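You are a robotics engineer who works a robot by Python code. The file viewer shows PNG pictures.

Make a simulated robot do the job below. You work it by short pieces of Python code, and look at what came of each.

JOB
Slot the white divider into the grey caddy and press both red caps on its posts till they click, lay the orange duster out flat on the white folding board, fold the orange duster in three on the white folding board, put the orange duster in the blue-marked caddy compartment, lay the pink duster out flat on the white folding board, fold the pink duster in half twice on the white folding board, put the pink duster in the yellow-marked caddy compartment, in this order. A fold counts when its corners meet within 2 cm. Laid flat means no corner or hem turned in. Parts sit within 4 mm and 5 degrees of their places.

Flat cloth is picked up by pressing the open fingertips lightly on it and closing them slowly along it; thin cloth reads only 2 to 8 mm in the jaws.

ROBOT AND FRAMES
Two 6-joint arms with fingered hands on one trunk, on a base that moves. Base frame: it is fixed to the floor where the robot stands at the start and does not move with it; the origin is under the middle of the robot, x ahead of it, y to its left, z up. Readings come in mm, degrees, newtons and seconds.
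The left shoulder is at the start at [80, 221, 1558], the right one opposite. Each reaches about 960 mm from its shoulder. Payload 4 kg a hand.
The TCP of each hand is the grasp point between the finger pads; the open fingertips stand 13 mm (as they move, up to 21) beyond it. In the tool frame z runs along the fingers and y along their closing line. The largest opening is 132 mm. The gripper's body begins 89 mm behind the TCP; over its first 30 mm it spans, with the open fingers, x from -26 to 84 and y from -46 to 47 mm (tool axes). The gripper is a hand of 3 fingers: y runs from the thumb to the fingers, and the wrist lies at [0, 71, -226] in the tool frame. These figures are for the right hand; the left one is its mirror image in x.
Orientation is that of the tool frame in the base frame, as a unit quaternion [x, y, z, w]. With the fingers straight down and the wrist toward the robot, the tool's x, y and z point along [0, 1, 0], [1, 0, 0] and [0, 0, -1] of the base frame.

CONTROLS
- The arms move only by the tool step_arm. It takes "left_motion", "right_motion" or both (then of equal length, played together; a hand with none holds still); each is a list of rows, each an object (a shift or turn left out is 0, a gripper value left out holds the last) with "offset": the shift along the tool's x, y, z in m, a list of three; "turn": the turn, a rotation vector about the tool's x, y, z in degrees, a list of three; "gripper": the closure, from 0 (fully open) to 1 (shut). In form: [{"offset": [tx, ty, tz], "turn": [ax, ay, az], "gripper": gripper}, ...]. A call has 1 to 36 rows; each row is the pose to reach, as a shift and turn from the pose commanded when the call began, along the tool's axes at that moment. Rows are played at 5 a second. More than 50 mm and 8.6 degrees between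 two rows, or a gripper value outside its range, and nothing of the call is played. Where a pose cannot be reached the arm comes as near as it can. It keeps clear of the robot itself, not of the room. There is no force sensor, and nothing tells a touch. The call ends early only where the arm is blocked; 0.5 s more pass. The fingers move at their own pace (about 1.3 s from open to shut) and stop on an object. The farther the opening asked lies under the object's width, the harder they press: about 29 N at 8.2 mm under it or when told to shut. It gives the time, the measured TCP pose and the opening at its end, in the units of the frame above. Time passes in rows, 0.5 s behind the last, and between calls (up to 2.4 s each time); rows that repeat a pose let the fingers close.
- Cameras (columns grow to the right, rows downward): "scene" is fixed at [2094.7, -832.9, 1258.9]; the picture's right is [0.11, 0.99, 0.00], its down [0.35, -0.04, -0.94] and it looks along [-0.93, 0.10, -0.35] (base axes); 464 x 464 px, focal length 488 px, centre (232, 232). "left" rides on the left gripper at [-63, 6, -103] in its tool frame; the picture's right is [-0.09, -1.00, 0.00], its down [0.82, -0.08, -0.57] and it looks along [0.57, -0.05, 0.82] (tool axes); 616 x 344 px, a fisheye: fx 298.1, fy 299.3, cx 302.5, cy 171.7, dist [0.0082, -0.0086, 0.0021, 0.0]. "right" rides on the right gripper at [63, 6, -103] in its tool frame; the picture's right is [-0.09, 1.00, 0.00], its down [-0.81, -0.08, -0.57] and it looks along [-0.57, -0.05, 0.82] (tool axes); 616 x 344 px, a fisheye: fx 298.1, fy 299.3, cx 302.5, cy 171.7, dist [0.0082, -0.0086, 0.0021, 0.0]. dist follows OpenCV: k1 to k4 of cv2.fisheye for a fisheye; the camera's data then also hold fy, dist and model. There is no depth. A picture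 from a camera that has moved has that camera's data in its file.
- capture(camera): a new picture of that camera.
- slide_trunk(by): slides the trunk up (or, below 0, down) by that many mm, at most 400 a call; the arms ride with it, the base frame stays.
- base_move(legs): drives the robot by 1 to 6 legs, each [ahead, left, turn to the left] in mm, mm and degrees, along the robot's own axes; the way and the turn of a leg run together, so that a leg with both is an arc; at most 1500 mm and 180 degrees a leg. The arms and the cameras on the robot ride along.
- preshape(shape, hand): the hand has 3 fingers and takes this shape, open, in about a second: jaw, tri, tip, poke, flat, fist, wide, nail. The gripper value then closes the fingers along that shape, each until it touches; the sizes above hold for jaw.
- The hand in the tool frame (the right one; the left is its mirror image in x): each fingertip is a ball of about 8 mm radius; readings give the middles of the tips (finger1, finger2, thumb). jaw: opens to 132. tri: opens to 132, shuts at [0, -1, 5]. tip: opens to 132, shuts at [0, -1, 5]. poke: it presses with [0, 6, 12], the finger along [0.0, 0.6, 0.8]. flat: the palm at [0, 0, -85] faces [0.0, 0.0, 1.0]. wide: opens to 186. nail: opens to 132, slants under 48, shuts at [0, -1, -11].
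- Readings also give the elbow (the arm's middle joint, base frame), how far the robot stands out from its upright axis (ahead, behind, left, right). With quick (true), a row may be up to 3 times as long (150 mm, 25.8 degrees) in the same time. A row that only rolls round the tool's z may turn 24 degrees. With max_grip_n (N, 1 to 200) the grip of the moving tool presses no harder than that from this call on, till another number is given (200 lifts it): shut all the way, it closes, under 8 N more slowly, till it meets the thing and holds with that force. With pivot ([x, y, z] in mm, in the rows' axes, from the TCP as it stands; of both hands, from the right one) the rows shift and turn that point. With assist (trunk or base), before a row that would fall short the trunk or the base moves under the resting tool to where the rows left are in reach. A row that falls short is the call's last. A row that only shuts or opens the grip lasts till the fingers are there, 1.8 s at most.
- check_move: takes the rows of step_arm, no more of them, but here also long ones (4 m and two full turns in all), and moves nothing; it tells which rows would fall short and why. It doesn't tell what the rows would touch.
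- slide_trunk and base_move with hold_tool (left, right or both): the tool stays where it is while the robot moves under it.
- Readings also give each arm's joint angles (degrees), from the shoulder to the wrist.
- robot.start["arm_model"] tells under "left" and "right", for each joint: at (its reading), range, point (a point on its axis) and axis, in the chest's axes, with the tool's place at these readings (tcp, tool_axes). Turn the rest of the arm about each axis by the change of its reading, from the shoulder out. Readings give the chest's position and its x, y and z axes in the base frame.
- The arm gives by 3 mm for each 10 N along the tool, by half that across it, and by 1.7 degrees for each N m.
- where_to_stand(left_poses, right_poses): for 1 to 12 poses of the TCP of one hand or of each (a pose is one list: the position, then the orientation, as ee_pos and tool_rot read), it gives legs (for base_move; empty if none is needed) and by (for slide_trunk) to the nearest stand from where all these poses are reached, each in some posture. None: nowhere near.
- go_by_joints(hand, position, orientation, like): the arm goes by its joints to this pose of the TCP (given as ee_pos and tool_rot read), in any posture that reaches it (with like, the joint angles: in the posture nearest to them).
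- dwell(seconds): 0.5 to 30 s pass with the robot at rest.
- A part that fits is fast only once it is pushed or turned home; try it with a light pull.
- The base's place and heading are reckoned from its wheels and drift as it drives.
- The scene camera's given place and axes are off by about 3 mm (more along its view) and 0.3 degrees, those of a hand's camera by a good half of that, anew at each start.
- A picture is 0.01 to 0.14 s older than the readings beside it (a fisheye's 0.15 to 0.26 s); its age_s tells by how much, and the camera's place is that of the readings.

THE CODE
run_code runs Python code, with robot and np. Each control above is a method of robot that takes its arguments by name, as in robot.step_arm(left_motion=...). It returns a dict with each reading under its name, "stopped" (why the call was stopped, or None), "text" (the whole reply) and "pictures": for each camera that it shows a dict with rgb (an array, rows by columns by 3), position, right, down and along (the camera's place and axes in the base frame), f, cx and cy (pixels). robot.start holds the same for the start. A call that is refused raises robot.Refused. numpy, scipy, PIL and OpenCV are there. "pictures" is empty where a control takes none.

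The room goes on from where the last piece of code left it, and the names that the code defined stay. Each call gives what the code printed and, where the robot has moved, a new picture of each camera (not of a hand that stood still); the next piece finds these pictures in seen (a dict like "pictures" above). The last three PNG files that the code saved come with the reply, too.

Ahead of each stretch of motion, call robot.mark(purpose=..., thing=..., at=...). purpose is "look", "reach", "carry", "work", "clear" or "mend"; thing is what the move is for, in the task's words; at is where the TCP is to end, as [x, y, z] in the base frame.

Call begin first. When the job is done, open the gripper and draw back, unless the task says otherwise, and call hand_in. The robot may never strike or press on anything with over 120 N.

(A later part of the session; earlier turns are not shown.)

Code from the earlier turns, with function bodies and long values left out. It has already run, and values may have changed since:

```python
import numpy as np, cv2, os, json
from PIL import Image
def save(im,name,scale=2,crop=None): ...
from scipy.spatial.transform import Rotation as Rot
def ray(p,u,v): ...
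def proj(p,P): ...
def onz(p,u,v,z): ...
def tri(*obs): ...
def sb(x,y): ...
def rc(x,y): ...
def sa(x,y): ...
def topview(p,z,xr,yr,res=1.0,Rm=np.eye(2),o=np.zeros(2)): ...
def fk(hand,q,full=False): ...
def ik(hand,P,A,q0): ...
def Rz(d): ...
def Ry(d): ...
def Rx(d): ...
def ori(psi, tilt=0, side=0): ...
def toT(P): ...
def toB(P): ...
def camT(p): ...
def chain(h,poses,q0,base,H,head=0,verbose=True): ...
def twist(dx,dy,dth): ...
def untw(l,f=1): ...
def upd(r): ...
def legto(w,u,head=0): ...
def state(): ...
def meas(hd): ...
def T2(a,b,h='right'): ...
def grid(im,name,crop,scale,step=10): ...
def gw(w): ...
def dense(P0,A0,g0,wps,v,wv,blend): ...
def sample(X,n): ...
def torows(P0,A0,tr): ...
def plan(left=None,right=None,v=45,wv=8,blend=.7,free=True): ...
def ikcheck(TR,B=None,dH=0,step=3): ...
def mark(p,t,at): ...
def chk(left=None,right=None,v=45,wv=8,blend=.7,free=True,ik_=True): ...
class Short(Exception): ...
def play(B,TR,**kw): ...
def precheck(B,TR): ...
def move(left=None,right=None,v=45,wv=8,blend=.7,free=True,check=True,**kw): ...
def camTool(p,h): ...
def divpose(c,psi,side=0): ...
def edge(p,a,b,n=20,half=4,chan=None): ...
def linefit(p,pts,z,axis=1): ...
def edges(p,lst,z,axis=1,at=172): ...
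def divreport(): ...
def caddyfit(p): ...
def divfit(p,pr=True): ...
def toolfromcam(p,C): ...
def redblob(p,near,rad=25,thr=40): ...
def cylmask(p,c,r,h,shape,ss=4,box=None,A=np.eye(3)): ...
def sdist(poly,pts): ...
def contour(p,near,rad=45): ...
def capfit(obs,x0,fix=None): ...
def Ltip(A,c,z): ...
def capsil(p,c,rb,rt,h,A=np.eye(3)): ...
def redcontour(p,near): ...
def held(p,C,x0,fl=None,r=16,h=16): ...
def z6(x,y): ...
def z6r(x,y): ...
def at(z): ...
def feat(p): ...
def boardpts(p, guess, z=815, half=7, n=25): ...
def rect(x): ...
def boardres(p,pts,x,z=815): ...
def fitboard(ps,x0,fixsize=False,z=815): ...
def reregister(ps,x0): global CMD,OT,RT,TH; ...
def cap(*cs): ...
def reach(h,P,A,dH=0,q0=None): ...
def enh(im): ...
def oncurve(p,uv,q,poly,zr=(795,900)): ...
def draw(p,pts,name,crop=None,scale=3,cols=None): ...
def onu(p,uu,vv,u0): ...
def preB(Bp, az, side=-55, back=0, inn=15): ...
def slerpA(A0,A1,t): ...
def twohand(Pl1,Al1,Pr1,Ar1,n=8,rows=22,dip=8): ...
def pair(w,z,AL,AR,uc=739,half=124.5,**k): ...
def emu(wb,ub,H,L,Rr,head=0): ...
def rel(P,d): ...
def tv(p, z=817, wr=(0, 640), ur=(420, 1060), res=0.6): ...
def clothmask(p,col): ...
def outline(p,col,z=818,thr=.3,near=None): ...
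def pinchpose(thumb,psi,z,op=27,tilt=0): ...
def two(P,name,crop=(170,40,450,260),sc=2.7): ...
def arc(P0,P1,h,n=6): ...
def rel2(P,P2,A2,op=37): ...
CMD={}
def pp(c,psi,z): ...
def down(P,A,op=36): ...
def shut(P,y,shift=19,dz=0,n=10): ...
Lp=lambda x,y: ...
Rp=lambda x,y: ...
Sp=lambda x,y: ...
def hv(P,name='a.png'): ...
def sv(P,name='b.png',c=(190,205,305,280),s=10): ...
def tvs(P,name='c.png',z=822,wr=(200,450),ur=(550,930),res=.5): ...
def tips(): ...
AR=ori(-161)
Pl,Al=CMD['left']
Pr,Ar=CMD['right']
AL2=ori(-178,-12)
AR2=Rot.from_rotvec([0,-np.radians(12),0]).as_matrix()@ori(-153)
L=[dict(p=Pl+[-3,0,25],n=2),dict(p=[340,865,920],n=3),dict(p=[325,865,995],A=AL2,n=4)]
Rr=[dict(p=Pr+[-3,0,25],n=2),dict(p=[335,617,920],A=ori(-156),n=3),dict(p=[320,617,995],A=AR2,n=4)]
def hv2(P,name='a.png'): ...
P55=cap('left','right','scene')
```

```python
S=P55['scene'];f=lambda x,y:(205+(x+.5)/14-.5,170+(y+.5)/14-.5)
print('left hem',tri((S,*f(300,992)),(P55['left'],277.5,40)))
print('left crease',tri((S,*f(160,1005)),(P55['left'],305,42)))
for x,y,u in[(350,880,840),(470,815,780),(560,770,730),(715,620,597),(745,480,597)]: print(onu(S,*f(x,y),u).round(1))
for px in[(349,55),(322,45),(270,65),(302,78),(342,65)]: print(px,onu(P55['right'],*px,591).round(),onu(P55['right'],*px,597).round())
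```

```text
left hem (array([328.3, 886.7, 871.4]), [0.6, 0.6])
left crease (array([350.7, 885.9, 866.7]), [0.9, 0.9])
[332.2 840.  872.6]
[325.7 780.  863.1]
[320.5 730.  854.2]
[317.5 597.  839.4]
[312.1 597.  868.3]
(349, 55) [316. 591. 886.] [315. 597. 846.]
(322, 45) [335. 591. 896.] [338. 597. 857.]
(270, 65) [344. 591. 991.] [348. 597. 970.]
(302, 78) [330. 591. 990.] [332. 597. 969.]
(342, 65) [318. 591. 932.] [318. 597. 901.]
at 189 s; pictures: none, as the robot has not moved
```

```python
def Rw(d): return Rot.from_rotvec([0,np.radians(d),0]).as_matrix()   # d>0: fingers point toward the robot
AL3=Rw(12)@ori(-178);AR3=Rw(12)@ori(-160)
print(AL3[:,2],reach('left',[478,865,837],AL3),reach('right',[473,617,837],AR3))
mark('work','orange duster',[478,865,837])
pth=[(10,978,1.5),(48,937,2.5),(97,888,2.5),(135,853,2.5),(153,838,2.5)]
L=[dict(p=[325+d,865,z],A=slerpA(AL2,AL3,d/153),n=n) for d,z,n in pth]
Rr=[dict(p=[321+d,617,z],A=slerpA(AR2,AR3,d/153),n=n) for d,z,n in pth]
move(L,Rr,free=False,blend=.6)
P56=cap('left','right','scene')
sv(P56,c=(150,200,275,280),s=9);tips();hv2(P56);tvs(P56,wr=(280,530))
```

```text
[-0.2  0.  -1. ] ([-9.0, 37.0, 0.0, 35.0, -8.0, -45.0, -165.0], 0.0) ([-8.0, 36.0, 0.0, 37.0, 13.0, -46.0, 163.0], 0.0)
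  left at [479.4 864.3 838. ] err [ 1.4 -0.7  0. ] rot [-0.2  0.3 -0.2] w 12.3 H 1487.7 t 192.5
  right at [473.6 619.5 838. ] err [-0.4  2.5  0. ] rot [ 0.2  0.  -0. ] w 13.0 H 1487.7 t 192.5
left [[465.3, 875.1, 836.9], [468.0, 851.9, 837.8], [483.6, 864.0, 840.2]]
right [[468.0, 604.5, 836.1], [461.7, 627.7, 837.2], [481.1, 622.9, 837.3]]
at 193 s; pictures: scene, right, left, b.png, a.png, c.png
```

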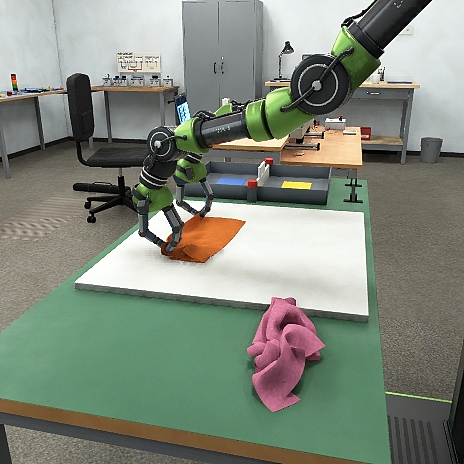

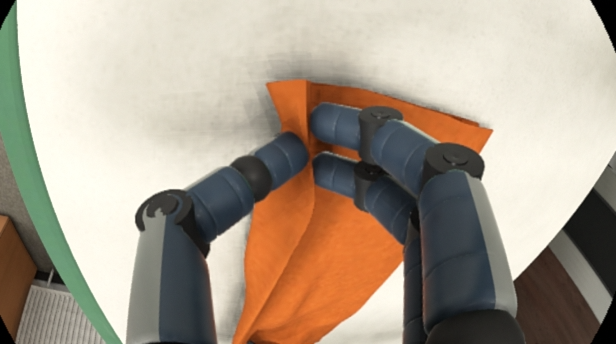

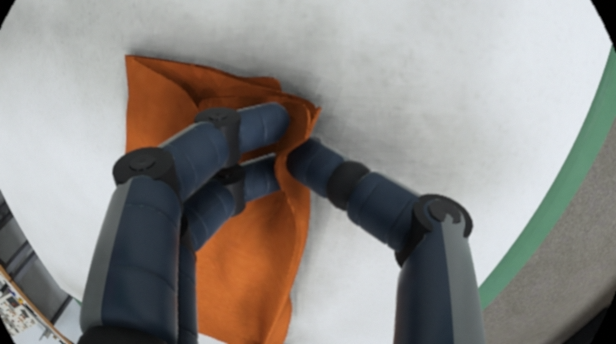

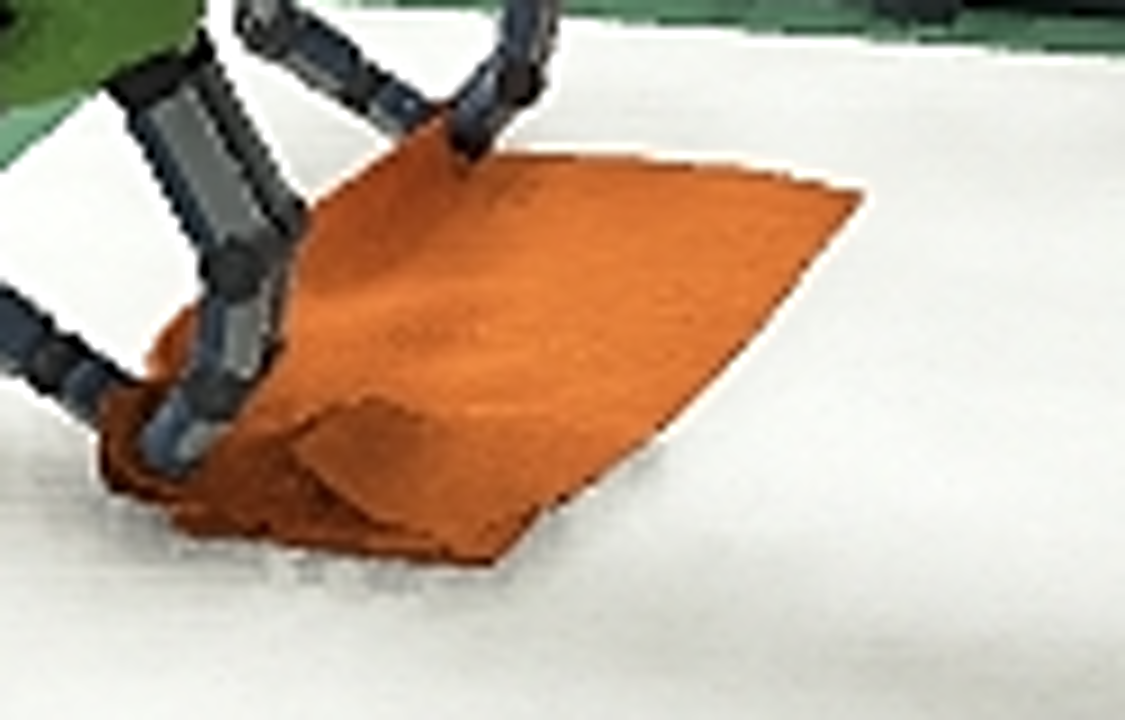

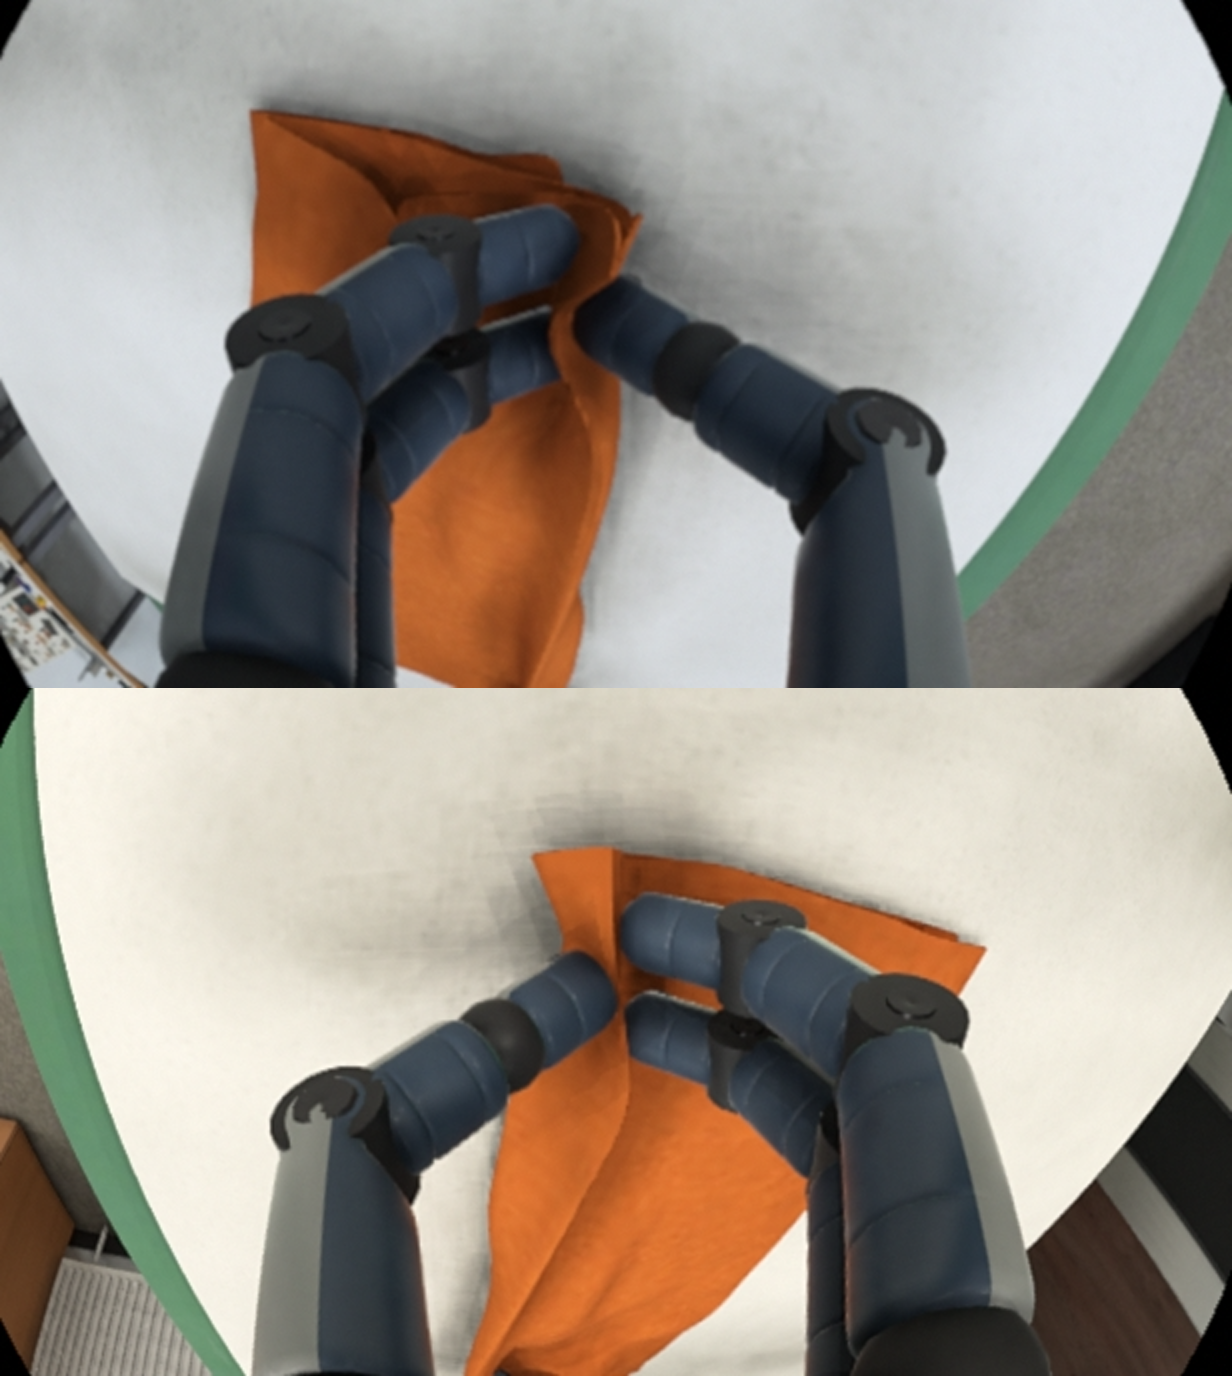

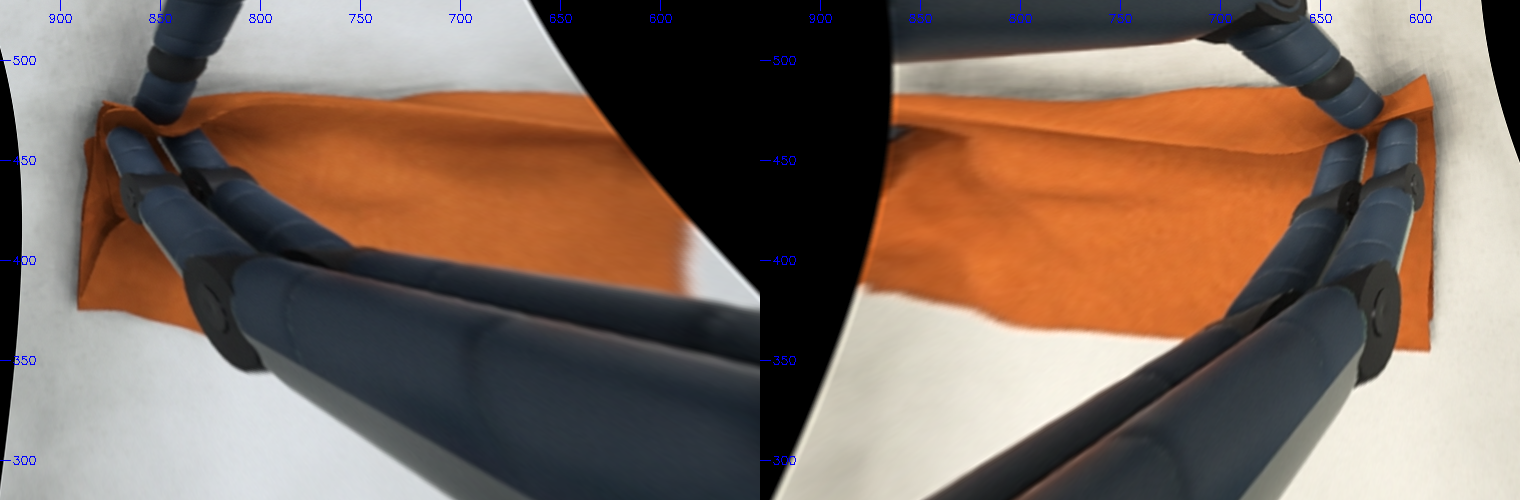

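```python
AL4=ori(-178);AR4=ori(-160)
print(reach('left',[520,865,838],AL4),reach('right',[515,617,838],AR4))
mark('clear','orange duster',[470,865,905])
L=[dict(p=[491,865,837],g=gw(28),A=slerpA(AL3,AL4,.5),n=4),dict(p=[520,865,838],A=AL4,n=4),dict(p=[518,865,862],n=2),dict(p=[470,868,905],g=gw(60),n=3)]
Rr=[dict(p=[487,619,837],g=gw(28),A=slerpA(AR3,AR4,.5),n=4),dict(p=[518,621,838],A=AR4,n=4),dict(p=[516,621,862],n=2),dict(p=[470,615,905],g=gw(60),n=3)]
move(L,Rr,free=False,blend=.5)
P57=cap('left','right','scene')
sv(P57,c=(140,200,265,280),s=9);tips();hv2(P57);tvs(P57,wr=(300,550))
```

```text
([-9.0, 35.0, 0.0, 37.0, -13.0, -34.0, -160.0], 0.0) ([-8.0, 34.0, 0.0, 39.0, 13.0, -34.0, 160.0], 0.0)
  left at [469.  867.4 904.7] err [-1.  -0.6 -0.3] rot [-0.1 -0.   0. ] w 59.3 H 1487.6 t 196.0
  right at [470.1 616.5 904.9] err [ 0.1  1.5 -0.1] rot [0.2 0.2 0. ] w 59.5 H 1487.6 t 196.0
left [[431.9, 878.0, 899.3], [431.3, 853.8, 899.5], [508.0, 868.8, 900.3]]
right [[438.8, 592.2, 898.6], [429.6, 614.4, 900.1], [506.4, 630.4, 901.0]]
at 196 s; pictures: scene, right, left, b.png, a.png, c.png
```

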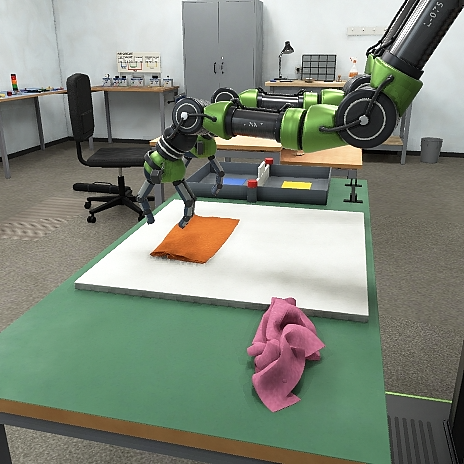

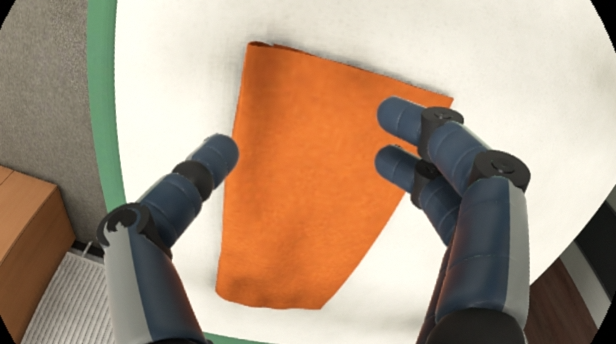

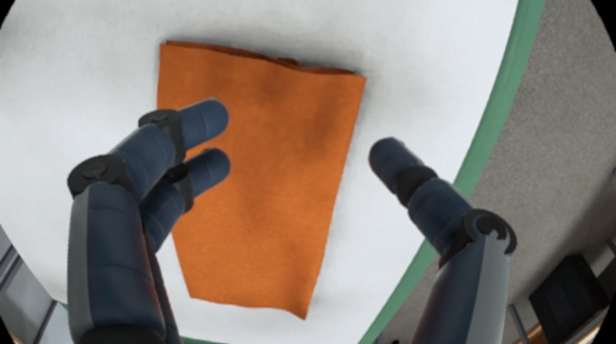

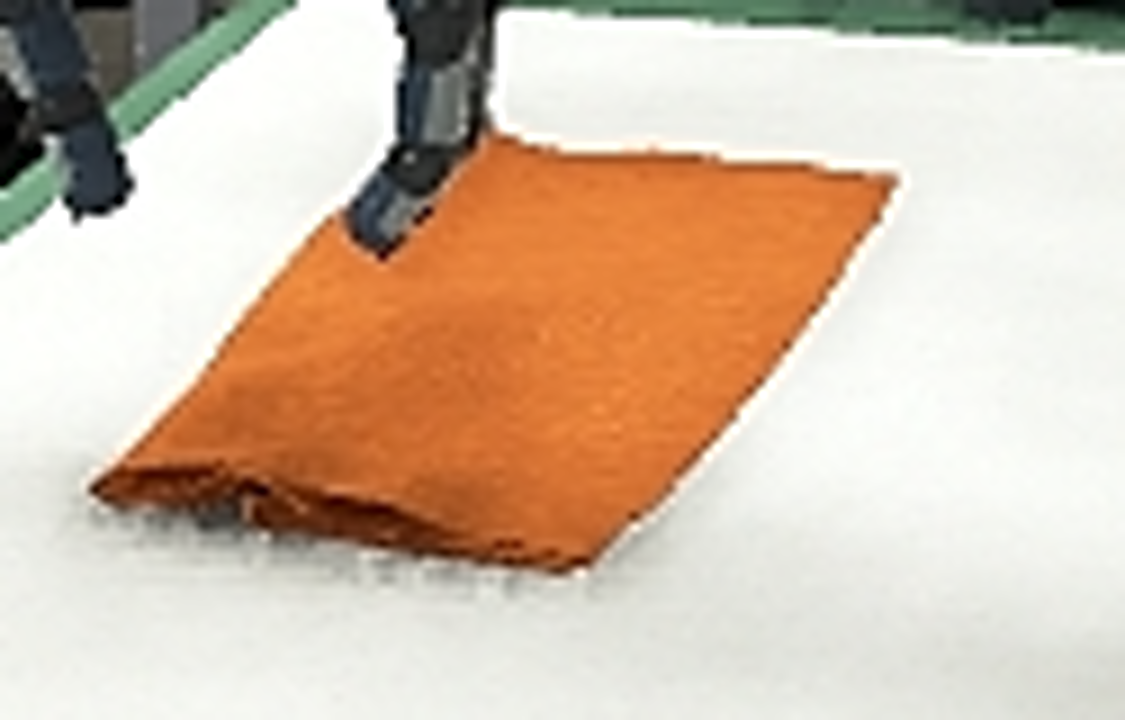

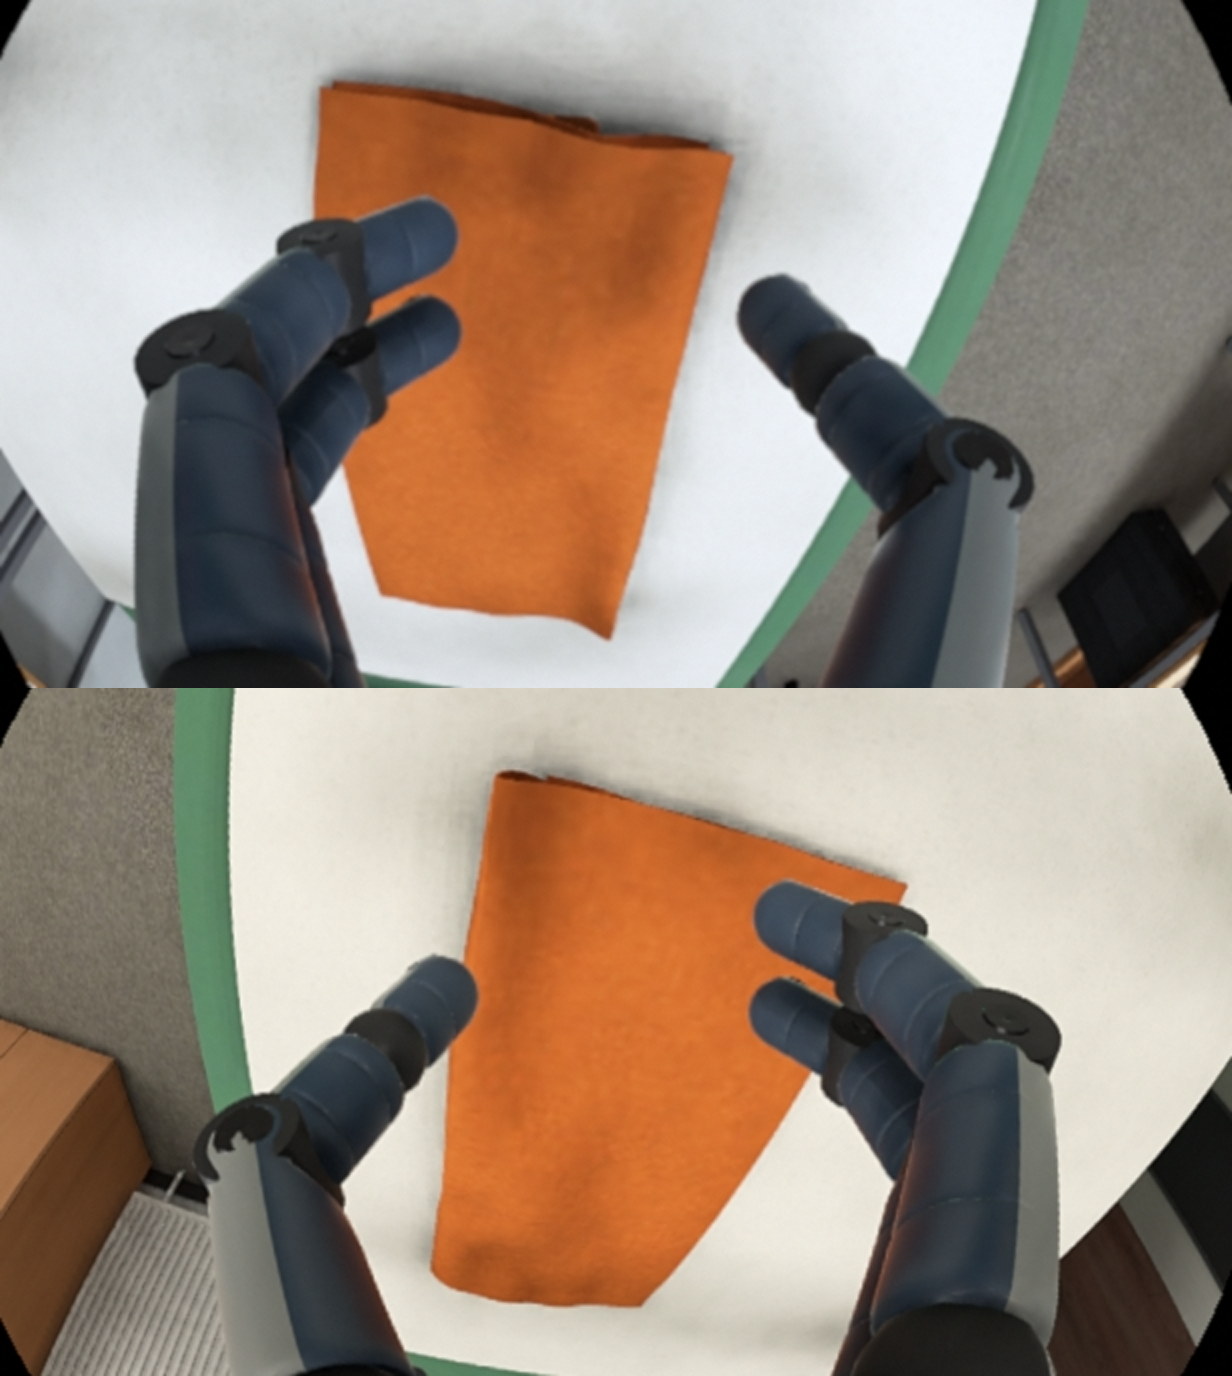

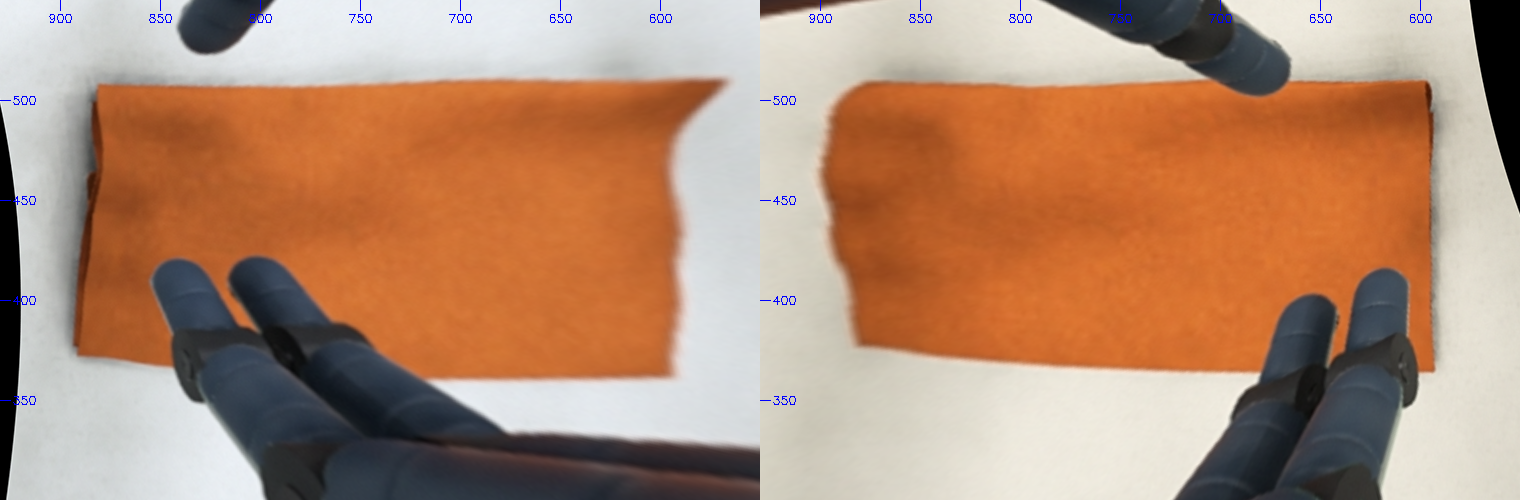

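```python
a=cv2.resize(P57['left']['rgb'][30:90,150:380],None,fx=6.5,fy=6.5,interpolation=cv2.INTER_CUBIC)
b=cv2.resize(P57['right']['rgb'][35:110,235:465],None,fx=6.5,fy=6.5,interpolation=cv2.INTER_CUBIC)
g=lambda x:(255*(x/255.)**.6).astype(np.uint8)
Image.fromarray(g(np.vstack([a,b]))).save('a.png')
Image.fromarray(g(cv2.resize(P57['scene']['rgb'][243:270,145:212],None,fx=22,fy=22,interpolation=cv2.INTER_CUBIC))).save('b.png')
a=cv2.resize(P56['left']['rgb'][45:135,115:345],None,fx=6.5,fy=6.5,interpolation=cv2.INTER_CUBIC)
b=cv2.resize(P56['right']['rgb'][70:145,265:495],None,fx=6.5,fy=6.5,interpolation=cv2.INTER_CUBIC)
Image.fromarray(g(np.vstack([a,b]))).save('c.png')
```

```text
at 196 s; pictures: a.png, b.png, c.png
```

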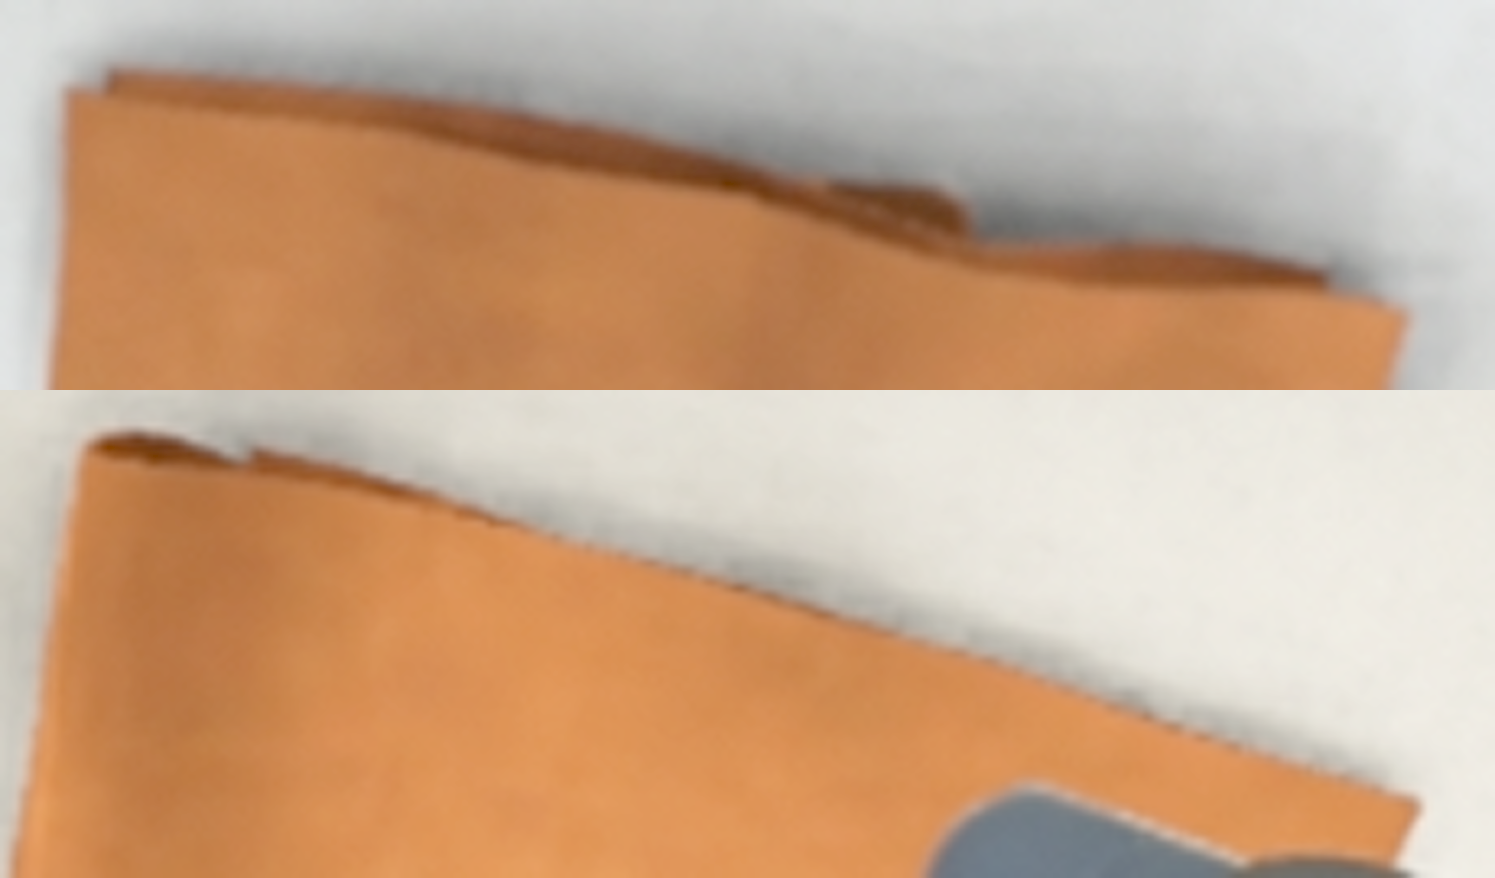

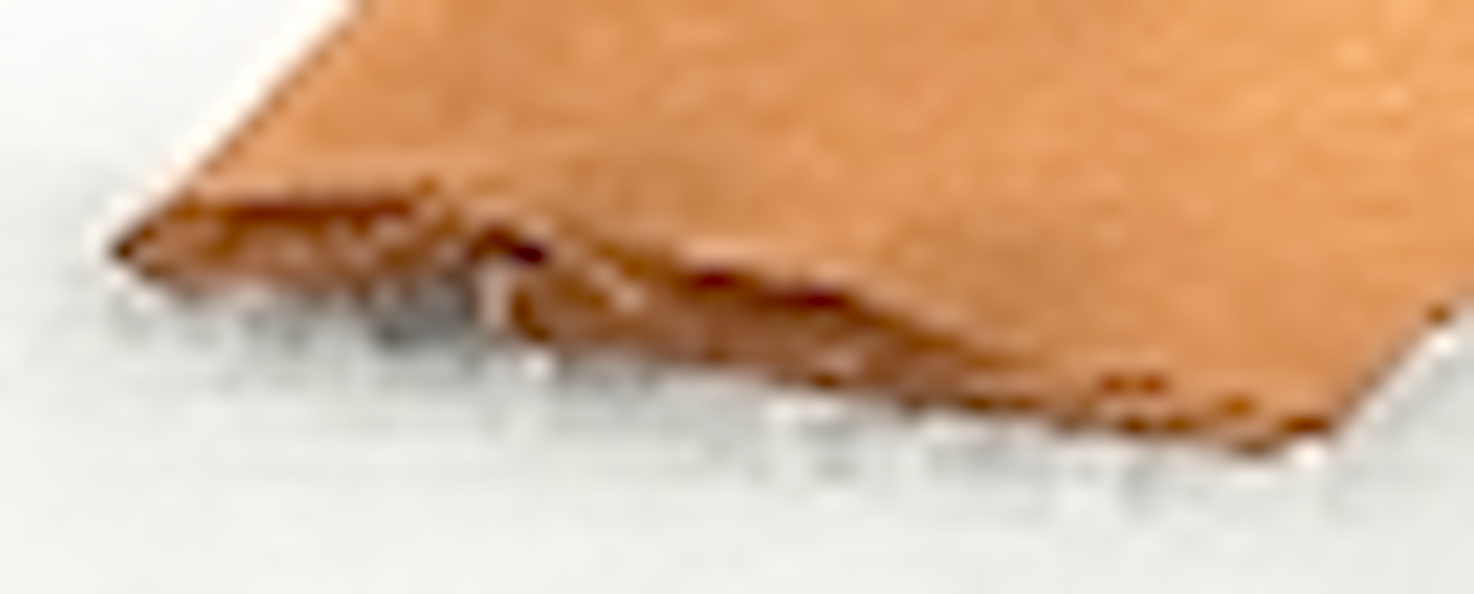

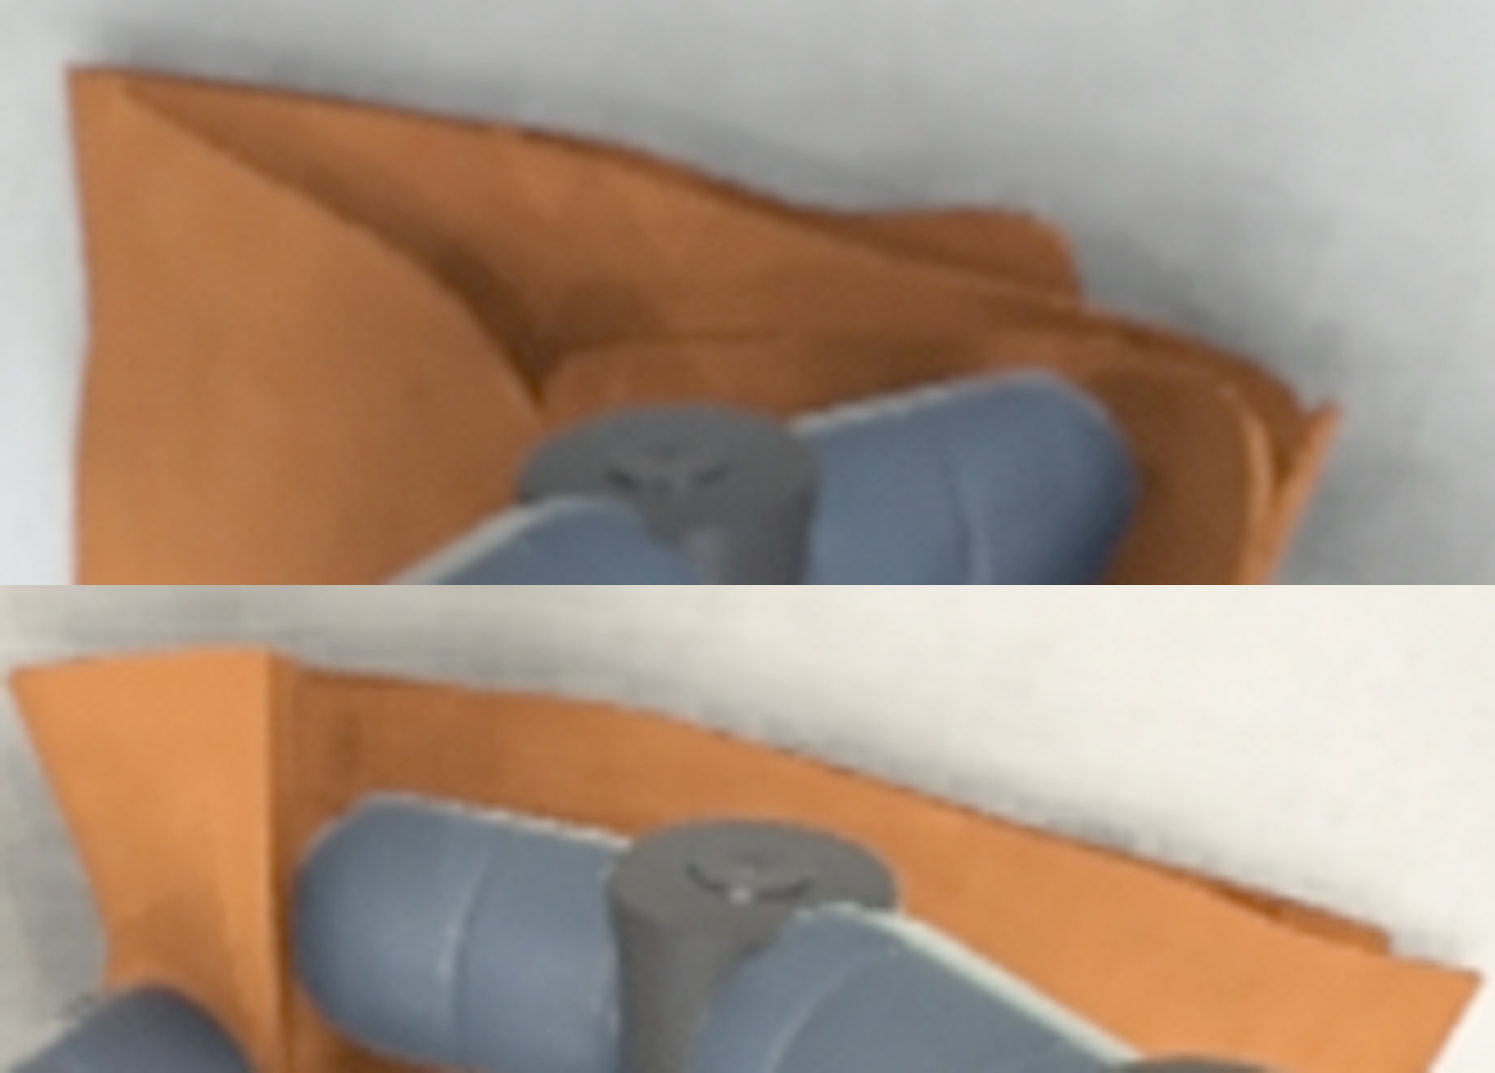

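```python
S=P57['scene'];f=lambda x,y:(145+(x+.5)/22-.5,243+(y+.5)/22-.5)
def ln(X): X=np.array(X); return np.linalg.norm(np.diff(X,axis=0),axis=1).sum()
top=[onu(S,*f(x,y),u) for x,y,u in[(110,250,882),(190,195,883),(430,180,883),(560,225,885),(700,255,886),(850,280,887),(1000,350,888),(1335,415,891)]]
print(np.round(top),ln(top))
for x,y in[(1275,448),(540,345),(490,320),(490,270),(630,295),(480,235),(370,280),(180,285)]: print((x,y),onu(S,*f(x,y),888).round())
Lq=lambda x,y:(150+(x+.5)/6.5-.5,30+(y+.5)/6.5-.5); Rq=lambda x,y:(235+(x+.5)/6.5-.5,35+(y-390+.5)/6.5-.5)
for x,y,z in[(68,90,822),(108,72,818),(965,215,820),(1325,275,820),(1408,315,822)]: print('L',onz(P57['left'],*Lq(x,y),z).round(1))
for x,y,z in[(88,448,832),(250,452,817),(1420,803,822)]: print('R',onz(P57['right'],*Rq(x,y),z).round(1))
print('R far corner',tri((P57['right'],*Rq(88,448)),(P57['left'],305,319)))
print('R near corner',tri((P57['right'],*Rq(1420,803)),(P57['left'],190.5,297)))
print('L near corner',tri((P57['left'],*Lq(68,90)),(P57['right'],320,308.5)))
print('hang fold corner',tri((P55['scene'],229.6,180),(P55['left'],310,128)))
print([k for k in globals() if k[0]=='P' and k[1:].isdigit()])
```

```text
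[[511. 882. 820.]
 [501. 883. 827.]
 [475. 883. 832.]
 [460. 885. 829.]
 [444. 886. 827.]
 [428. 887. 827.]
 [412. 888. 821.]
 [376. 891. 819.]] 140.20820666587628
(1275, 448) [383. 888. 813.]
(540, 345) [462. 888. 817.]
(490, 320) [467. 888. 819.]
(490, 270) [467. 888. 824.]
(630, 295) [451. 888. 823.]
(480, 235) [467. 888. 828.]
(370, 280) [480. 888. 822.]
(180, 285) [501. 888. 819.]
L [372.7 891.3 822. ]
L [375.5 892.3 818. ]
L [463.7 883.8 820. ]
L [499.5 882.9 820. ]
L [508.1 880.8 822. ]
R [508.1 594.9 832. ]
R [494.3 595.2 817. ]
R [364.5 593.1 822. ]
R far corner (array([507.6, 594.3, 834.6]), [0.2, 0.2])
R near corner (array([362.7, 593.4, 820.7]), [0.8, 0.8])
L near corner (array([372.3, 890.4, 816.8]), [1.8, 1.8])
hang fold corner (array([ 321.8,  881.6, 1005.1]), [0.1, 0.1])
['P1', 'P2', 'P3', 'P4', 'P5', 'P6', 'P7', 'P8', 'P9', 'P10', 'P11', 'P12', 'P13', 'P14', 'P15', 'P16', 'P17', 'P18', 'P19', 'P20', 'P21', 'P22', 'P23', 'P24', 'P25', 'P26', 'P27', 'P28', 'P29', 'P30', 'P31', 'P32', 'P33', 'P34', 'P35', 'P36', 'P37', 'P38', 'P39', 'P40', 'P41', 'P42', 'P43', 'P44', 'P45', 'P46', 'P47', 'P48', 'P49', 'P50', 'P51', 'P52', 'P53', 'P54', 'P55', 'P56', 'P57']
at 196 s; pictures: none, as the robot has not moved
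```

```python
def Ru(d): return Rot.from_rotvec([np.radians(d),0,0]).as_matrix()  # about w axis; d>0: fingers point to +u
for d in(25,35):
  for ps in(-178,-165):
    A=Ru(-d)@ori(ps); print('L',d,ps,A[:,2].round(2),reach('left',[445,925,855],A))
  for ps in(-160,-170,-178):
    A=Ru(d)@ori(ps); print('R',d,ps,A[:,2].round(2),reach('right',[445,560,855],A))
```

```text
L 25 -178 [ 0.  -0.4 -0.9] ([3.0, 16.0, 0.0, 70.0, 16.0, -46.0, -172.0], 35.5)
L 25 -165 [ 0.  -0.4 -0.9] ([6.0, 18.0, 0.0, 66.0, 19.0, -47.0, -171.0], 0.0)
R 25 -160 [ 0.   0.4 -0.9] ([8.0, 19.0, 0.0, 61.0, 50.0, -52.0, 139.0], 0.0)
R 25 -170 [ 0.   0.4 -0.9] ([7.0, 18.0, 0.0, 64.0, 42.0, -48.0, 153.0], 0.0)
R 25 -178 [ 0.   0.4 -0.9] ([6.0, 17.0, 0.0, 65.0, 34.0, -46.0, 166.0], 0.0)
L 35 -178 [ 0.  -0.6 -0.8] ([6.0, 16.0, 0.0, 69.0, 24.0, -47.0, -172.0], 49.6)
L 35 -165 [ 0.  -0.6 -0.8] ([9.0, 18.0, 0.0, 64.0, 28.0, -48.0, -172.0], 12.1)
R 35 -160 [ 0.   0.6 -0.8] ([12.0, 22.0, 0.0, 53.0, 64.0, -54.0, 131.0], 0.0)
R 35 -170 [ 0.   0.6 -0.8] ([11.0, 20.0, 0.0, 57.0, 56.0, -50.0, 145.0], 0.0)
R 35 -178 [ 0.   0.6 -0.8] ([10.0, 19.0, 0.0, 59.0, 49.0, -48.0, 157.0], 0.0)
at 196 s; pictures: none, as the robot has not moved
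```

```python
ALv=Ru(-33)@ori(-155);ARv=Ru(33)@ori(-168)
print(reach('left',[445,925,856],ALv))
mark('look','orange duster',[445,925,856])
move([dict(p=[455,905,885],A=slerpA(AL4,ALv,.6),g=gw(100)),dict(p=[445,925,858],A=ALv,g=gw(120))],
     [dict(p=[455,580,885],A=slerpA(AR4,ARv,.6),g=gw(100)),dict(p=[445,560,858],A=ARv,g=gw(120))])
P58=cap('left','right','scene')
a=cv2.resize(P58['left']['rgb'][110:300,150:470],None,fx=4.5,fy=4.5,interpolation=cv2.INTER_CUBIC)
b=cv2.resize(P58['right']['rgb'][110:300,150:470],None,fx=4.5,fy=4.5,interpolation=cv2.INTER_CUBIC)
Image.fromarray(g(a)).save('a.png');Image.fromarray(g(b)).save('b.png');tips()
```

```text
([8.0, 19.0, 0.0, 63.0, 21.0, -49.0, -162.0], 0.0)
  left at [445.4 927.5 858.3] err [0.4 2.5 0.3] rot [ 0.2 -0.1  0.1] w 121.8 H 1487.6 t 198.2
  right at [445.1 558.  858.1] err [ 0.1 -2.   0.1] rot [ 0.1 -0.1  0.3] w 121.7 H 1487.6 t 198.2
left [[378.4, 909.1, 863.0], [389.1, 890.8, 874.9], [508.0, 950.3, 839.2]]
right [[381.4, 538.6, 839.5], [376.9, 558.5, 852.3], [513.6, 573.1, 862.7]]
at 198 s; pictures: scene, right, left, a.png, b.png
```

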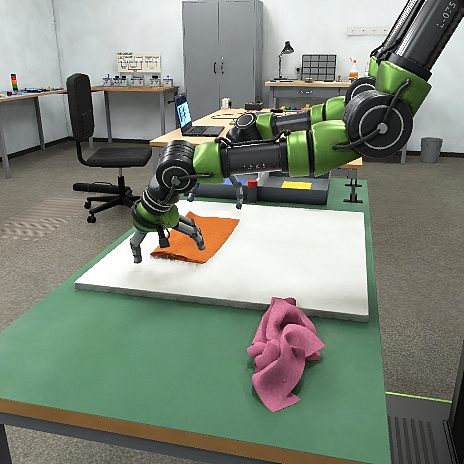

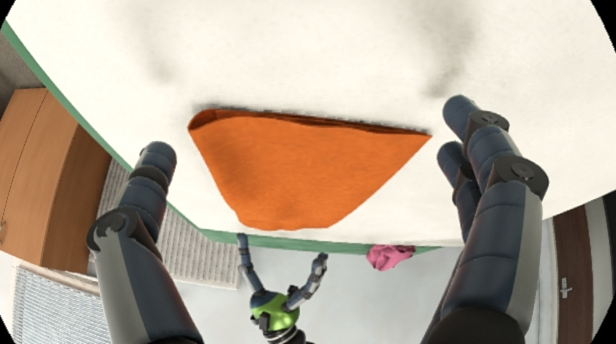

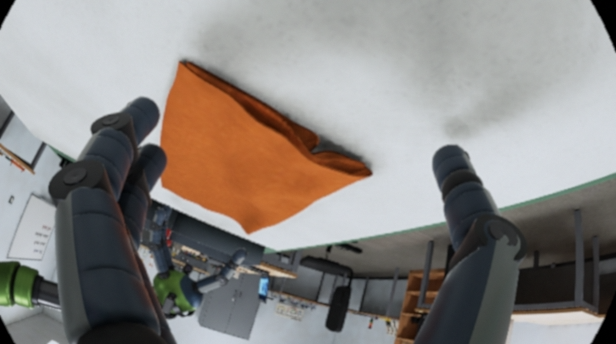

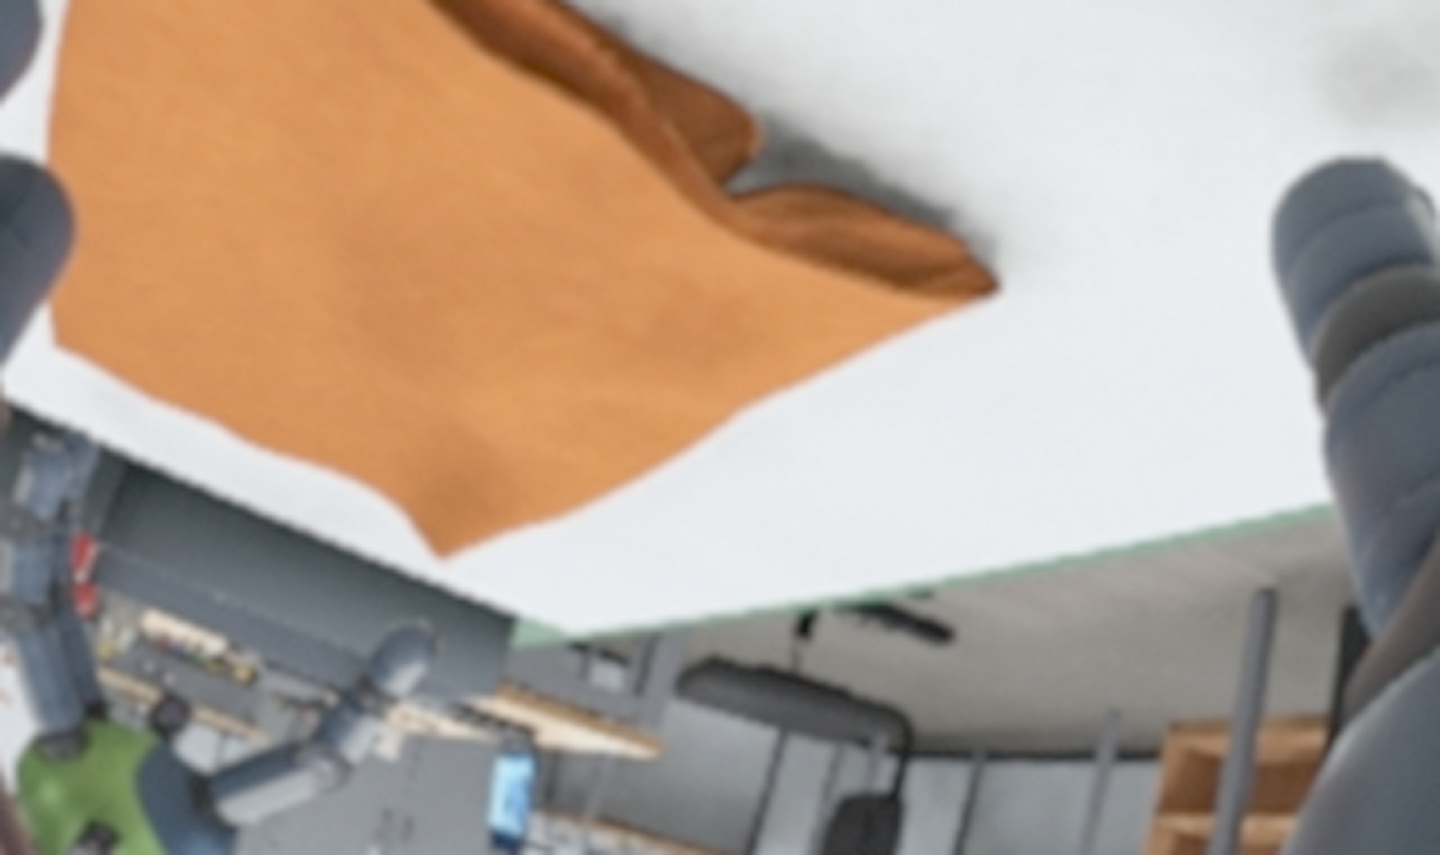

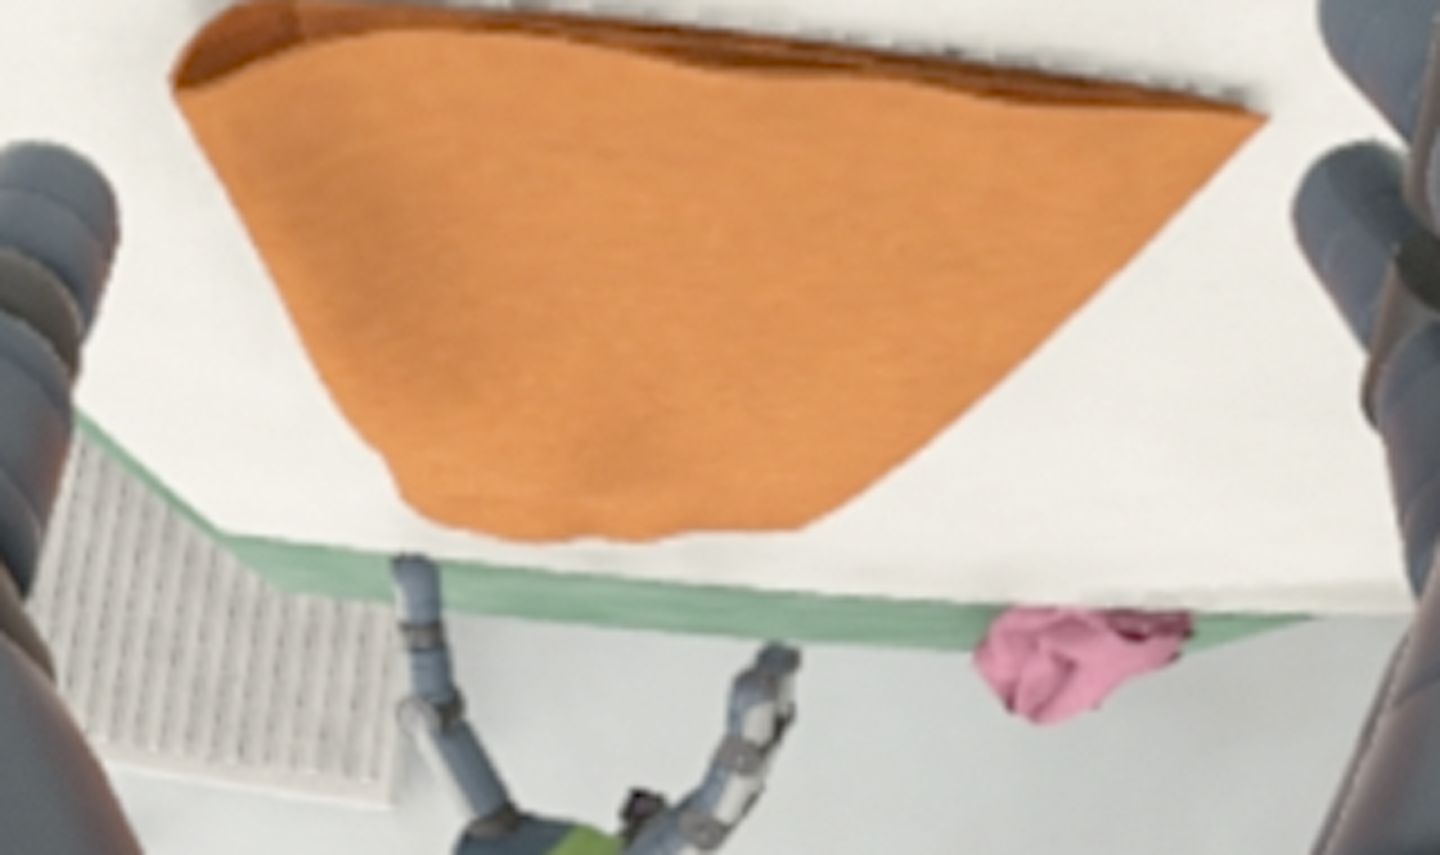

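```python
def side(p,u0,wr=(355,525),zr=(802,850),res=.115,gam=.55,du=0):
    ws=np.arange(wr[0],wr[1],res); zs=np.arange(zr[1],zr[0],-res); W,Z=np.meshgrid(ws,zs)
    X=np.stack([W,u0+du*(W-W.mean()),Z],-1); uv=proj(p,X).astype(np.float32)
    im=cv2.remap(p['rgb'],uv[...,0],uv[...,1],cv2.INTER_LANCZOS4); im=(255*(im/255.)**gam).astype(np.uint8)
    for w in range((wr[0]//10+1)*10,wr[1],10):
        x=int((w-wr[0])/res); cv2.line(im,(x,0),(x,8),(0,0,255),1); cv2.putText(im,str(w),(x-12,20),0,.4,(0,0,255),1)
    for z in range((zr[0]//10+1)*10,zr[1],10):
        y=int((zr[1]-z)/res); cv2.line(im,(0,y),(8,y),(0,0,255),1); cv2.putText(im,str(z),(10,y+4),0,.4,(0,0,255),1)
    return im
def sharp(im,k=1.5,s=5): f=im.astype(float); return np.clip(f+k*(f-cv2.GaussianBlur(f,(0,0),s)),0,255).astype(np.uint8)
Ps=[cap('left','right') for i in range(4)]
av={h:dict(P58[h],rgb=np.mean([q[h]['rgb'] for q in Ps+[P58]],0).astype(np.uint8)) for h in('left','right')}
Image.fromarray(sharp(np.vstack([side(av['left'],887,du=-.07),side(av['right'],595)]))).save('a.png')
```

```text
at 198 s; pictures: a.png
```

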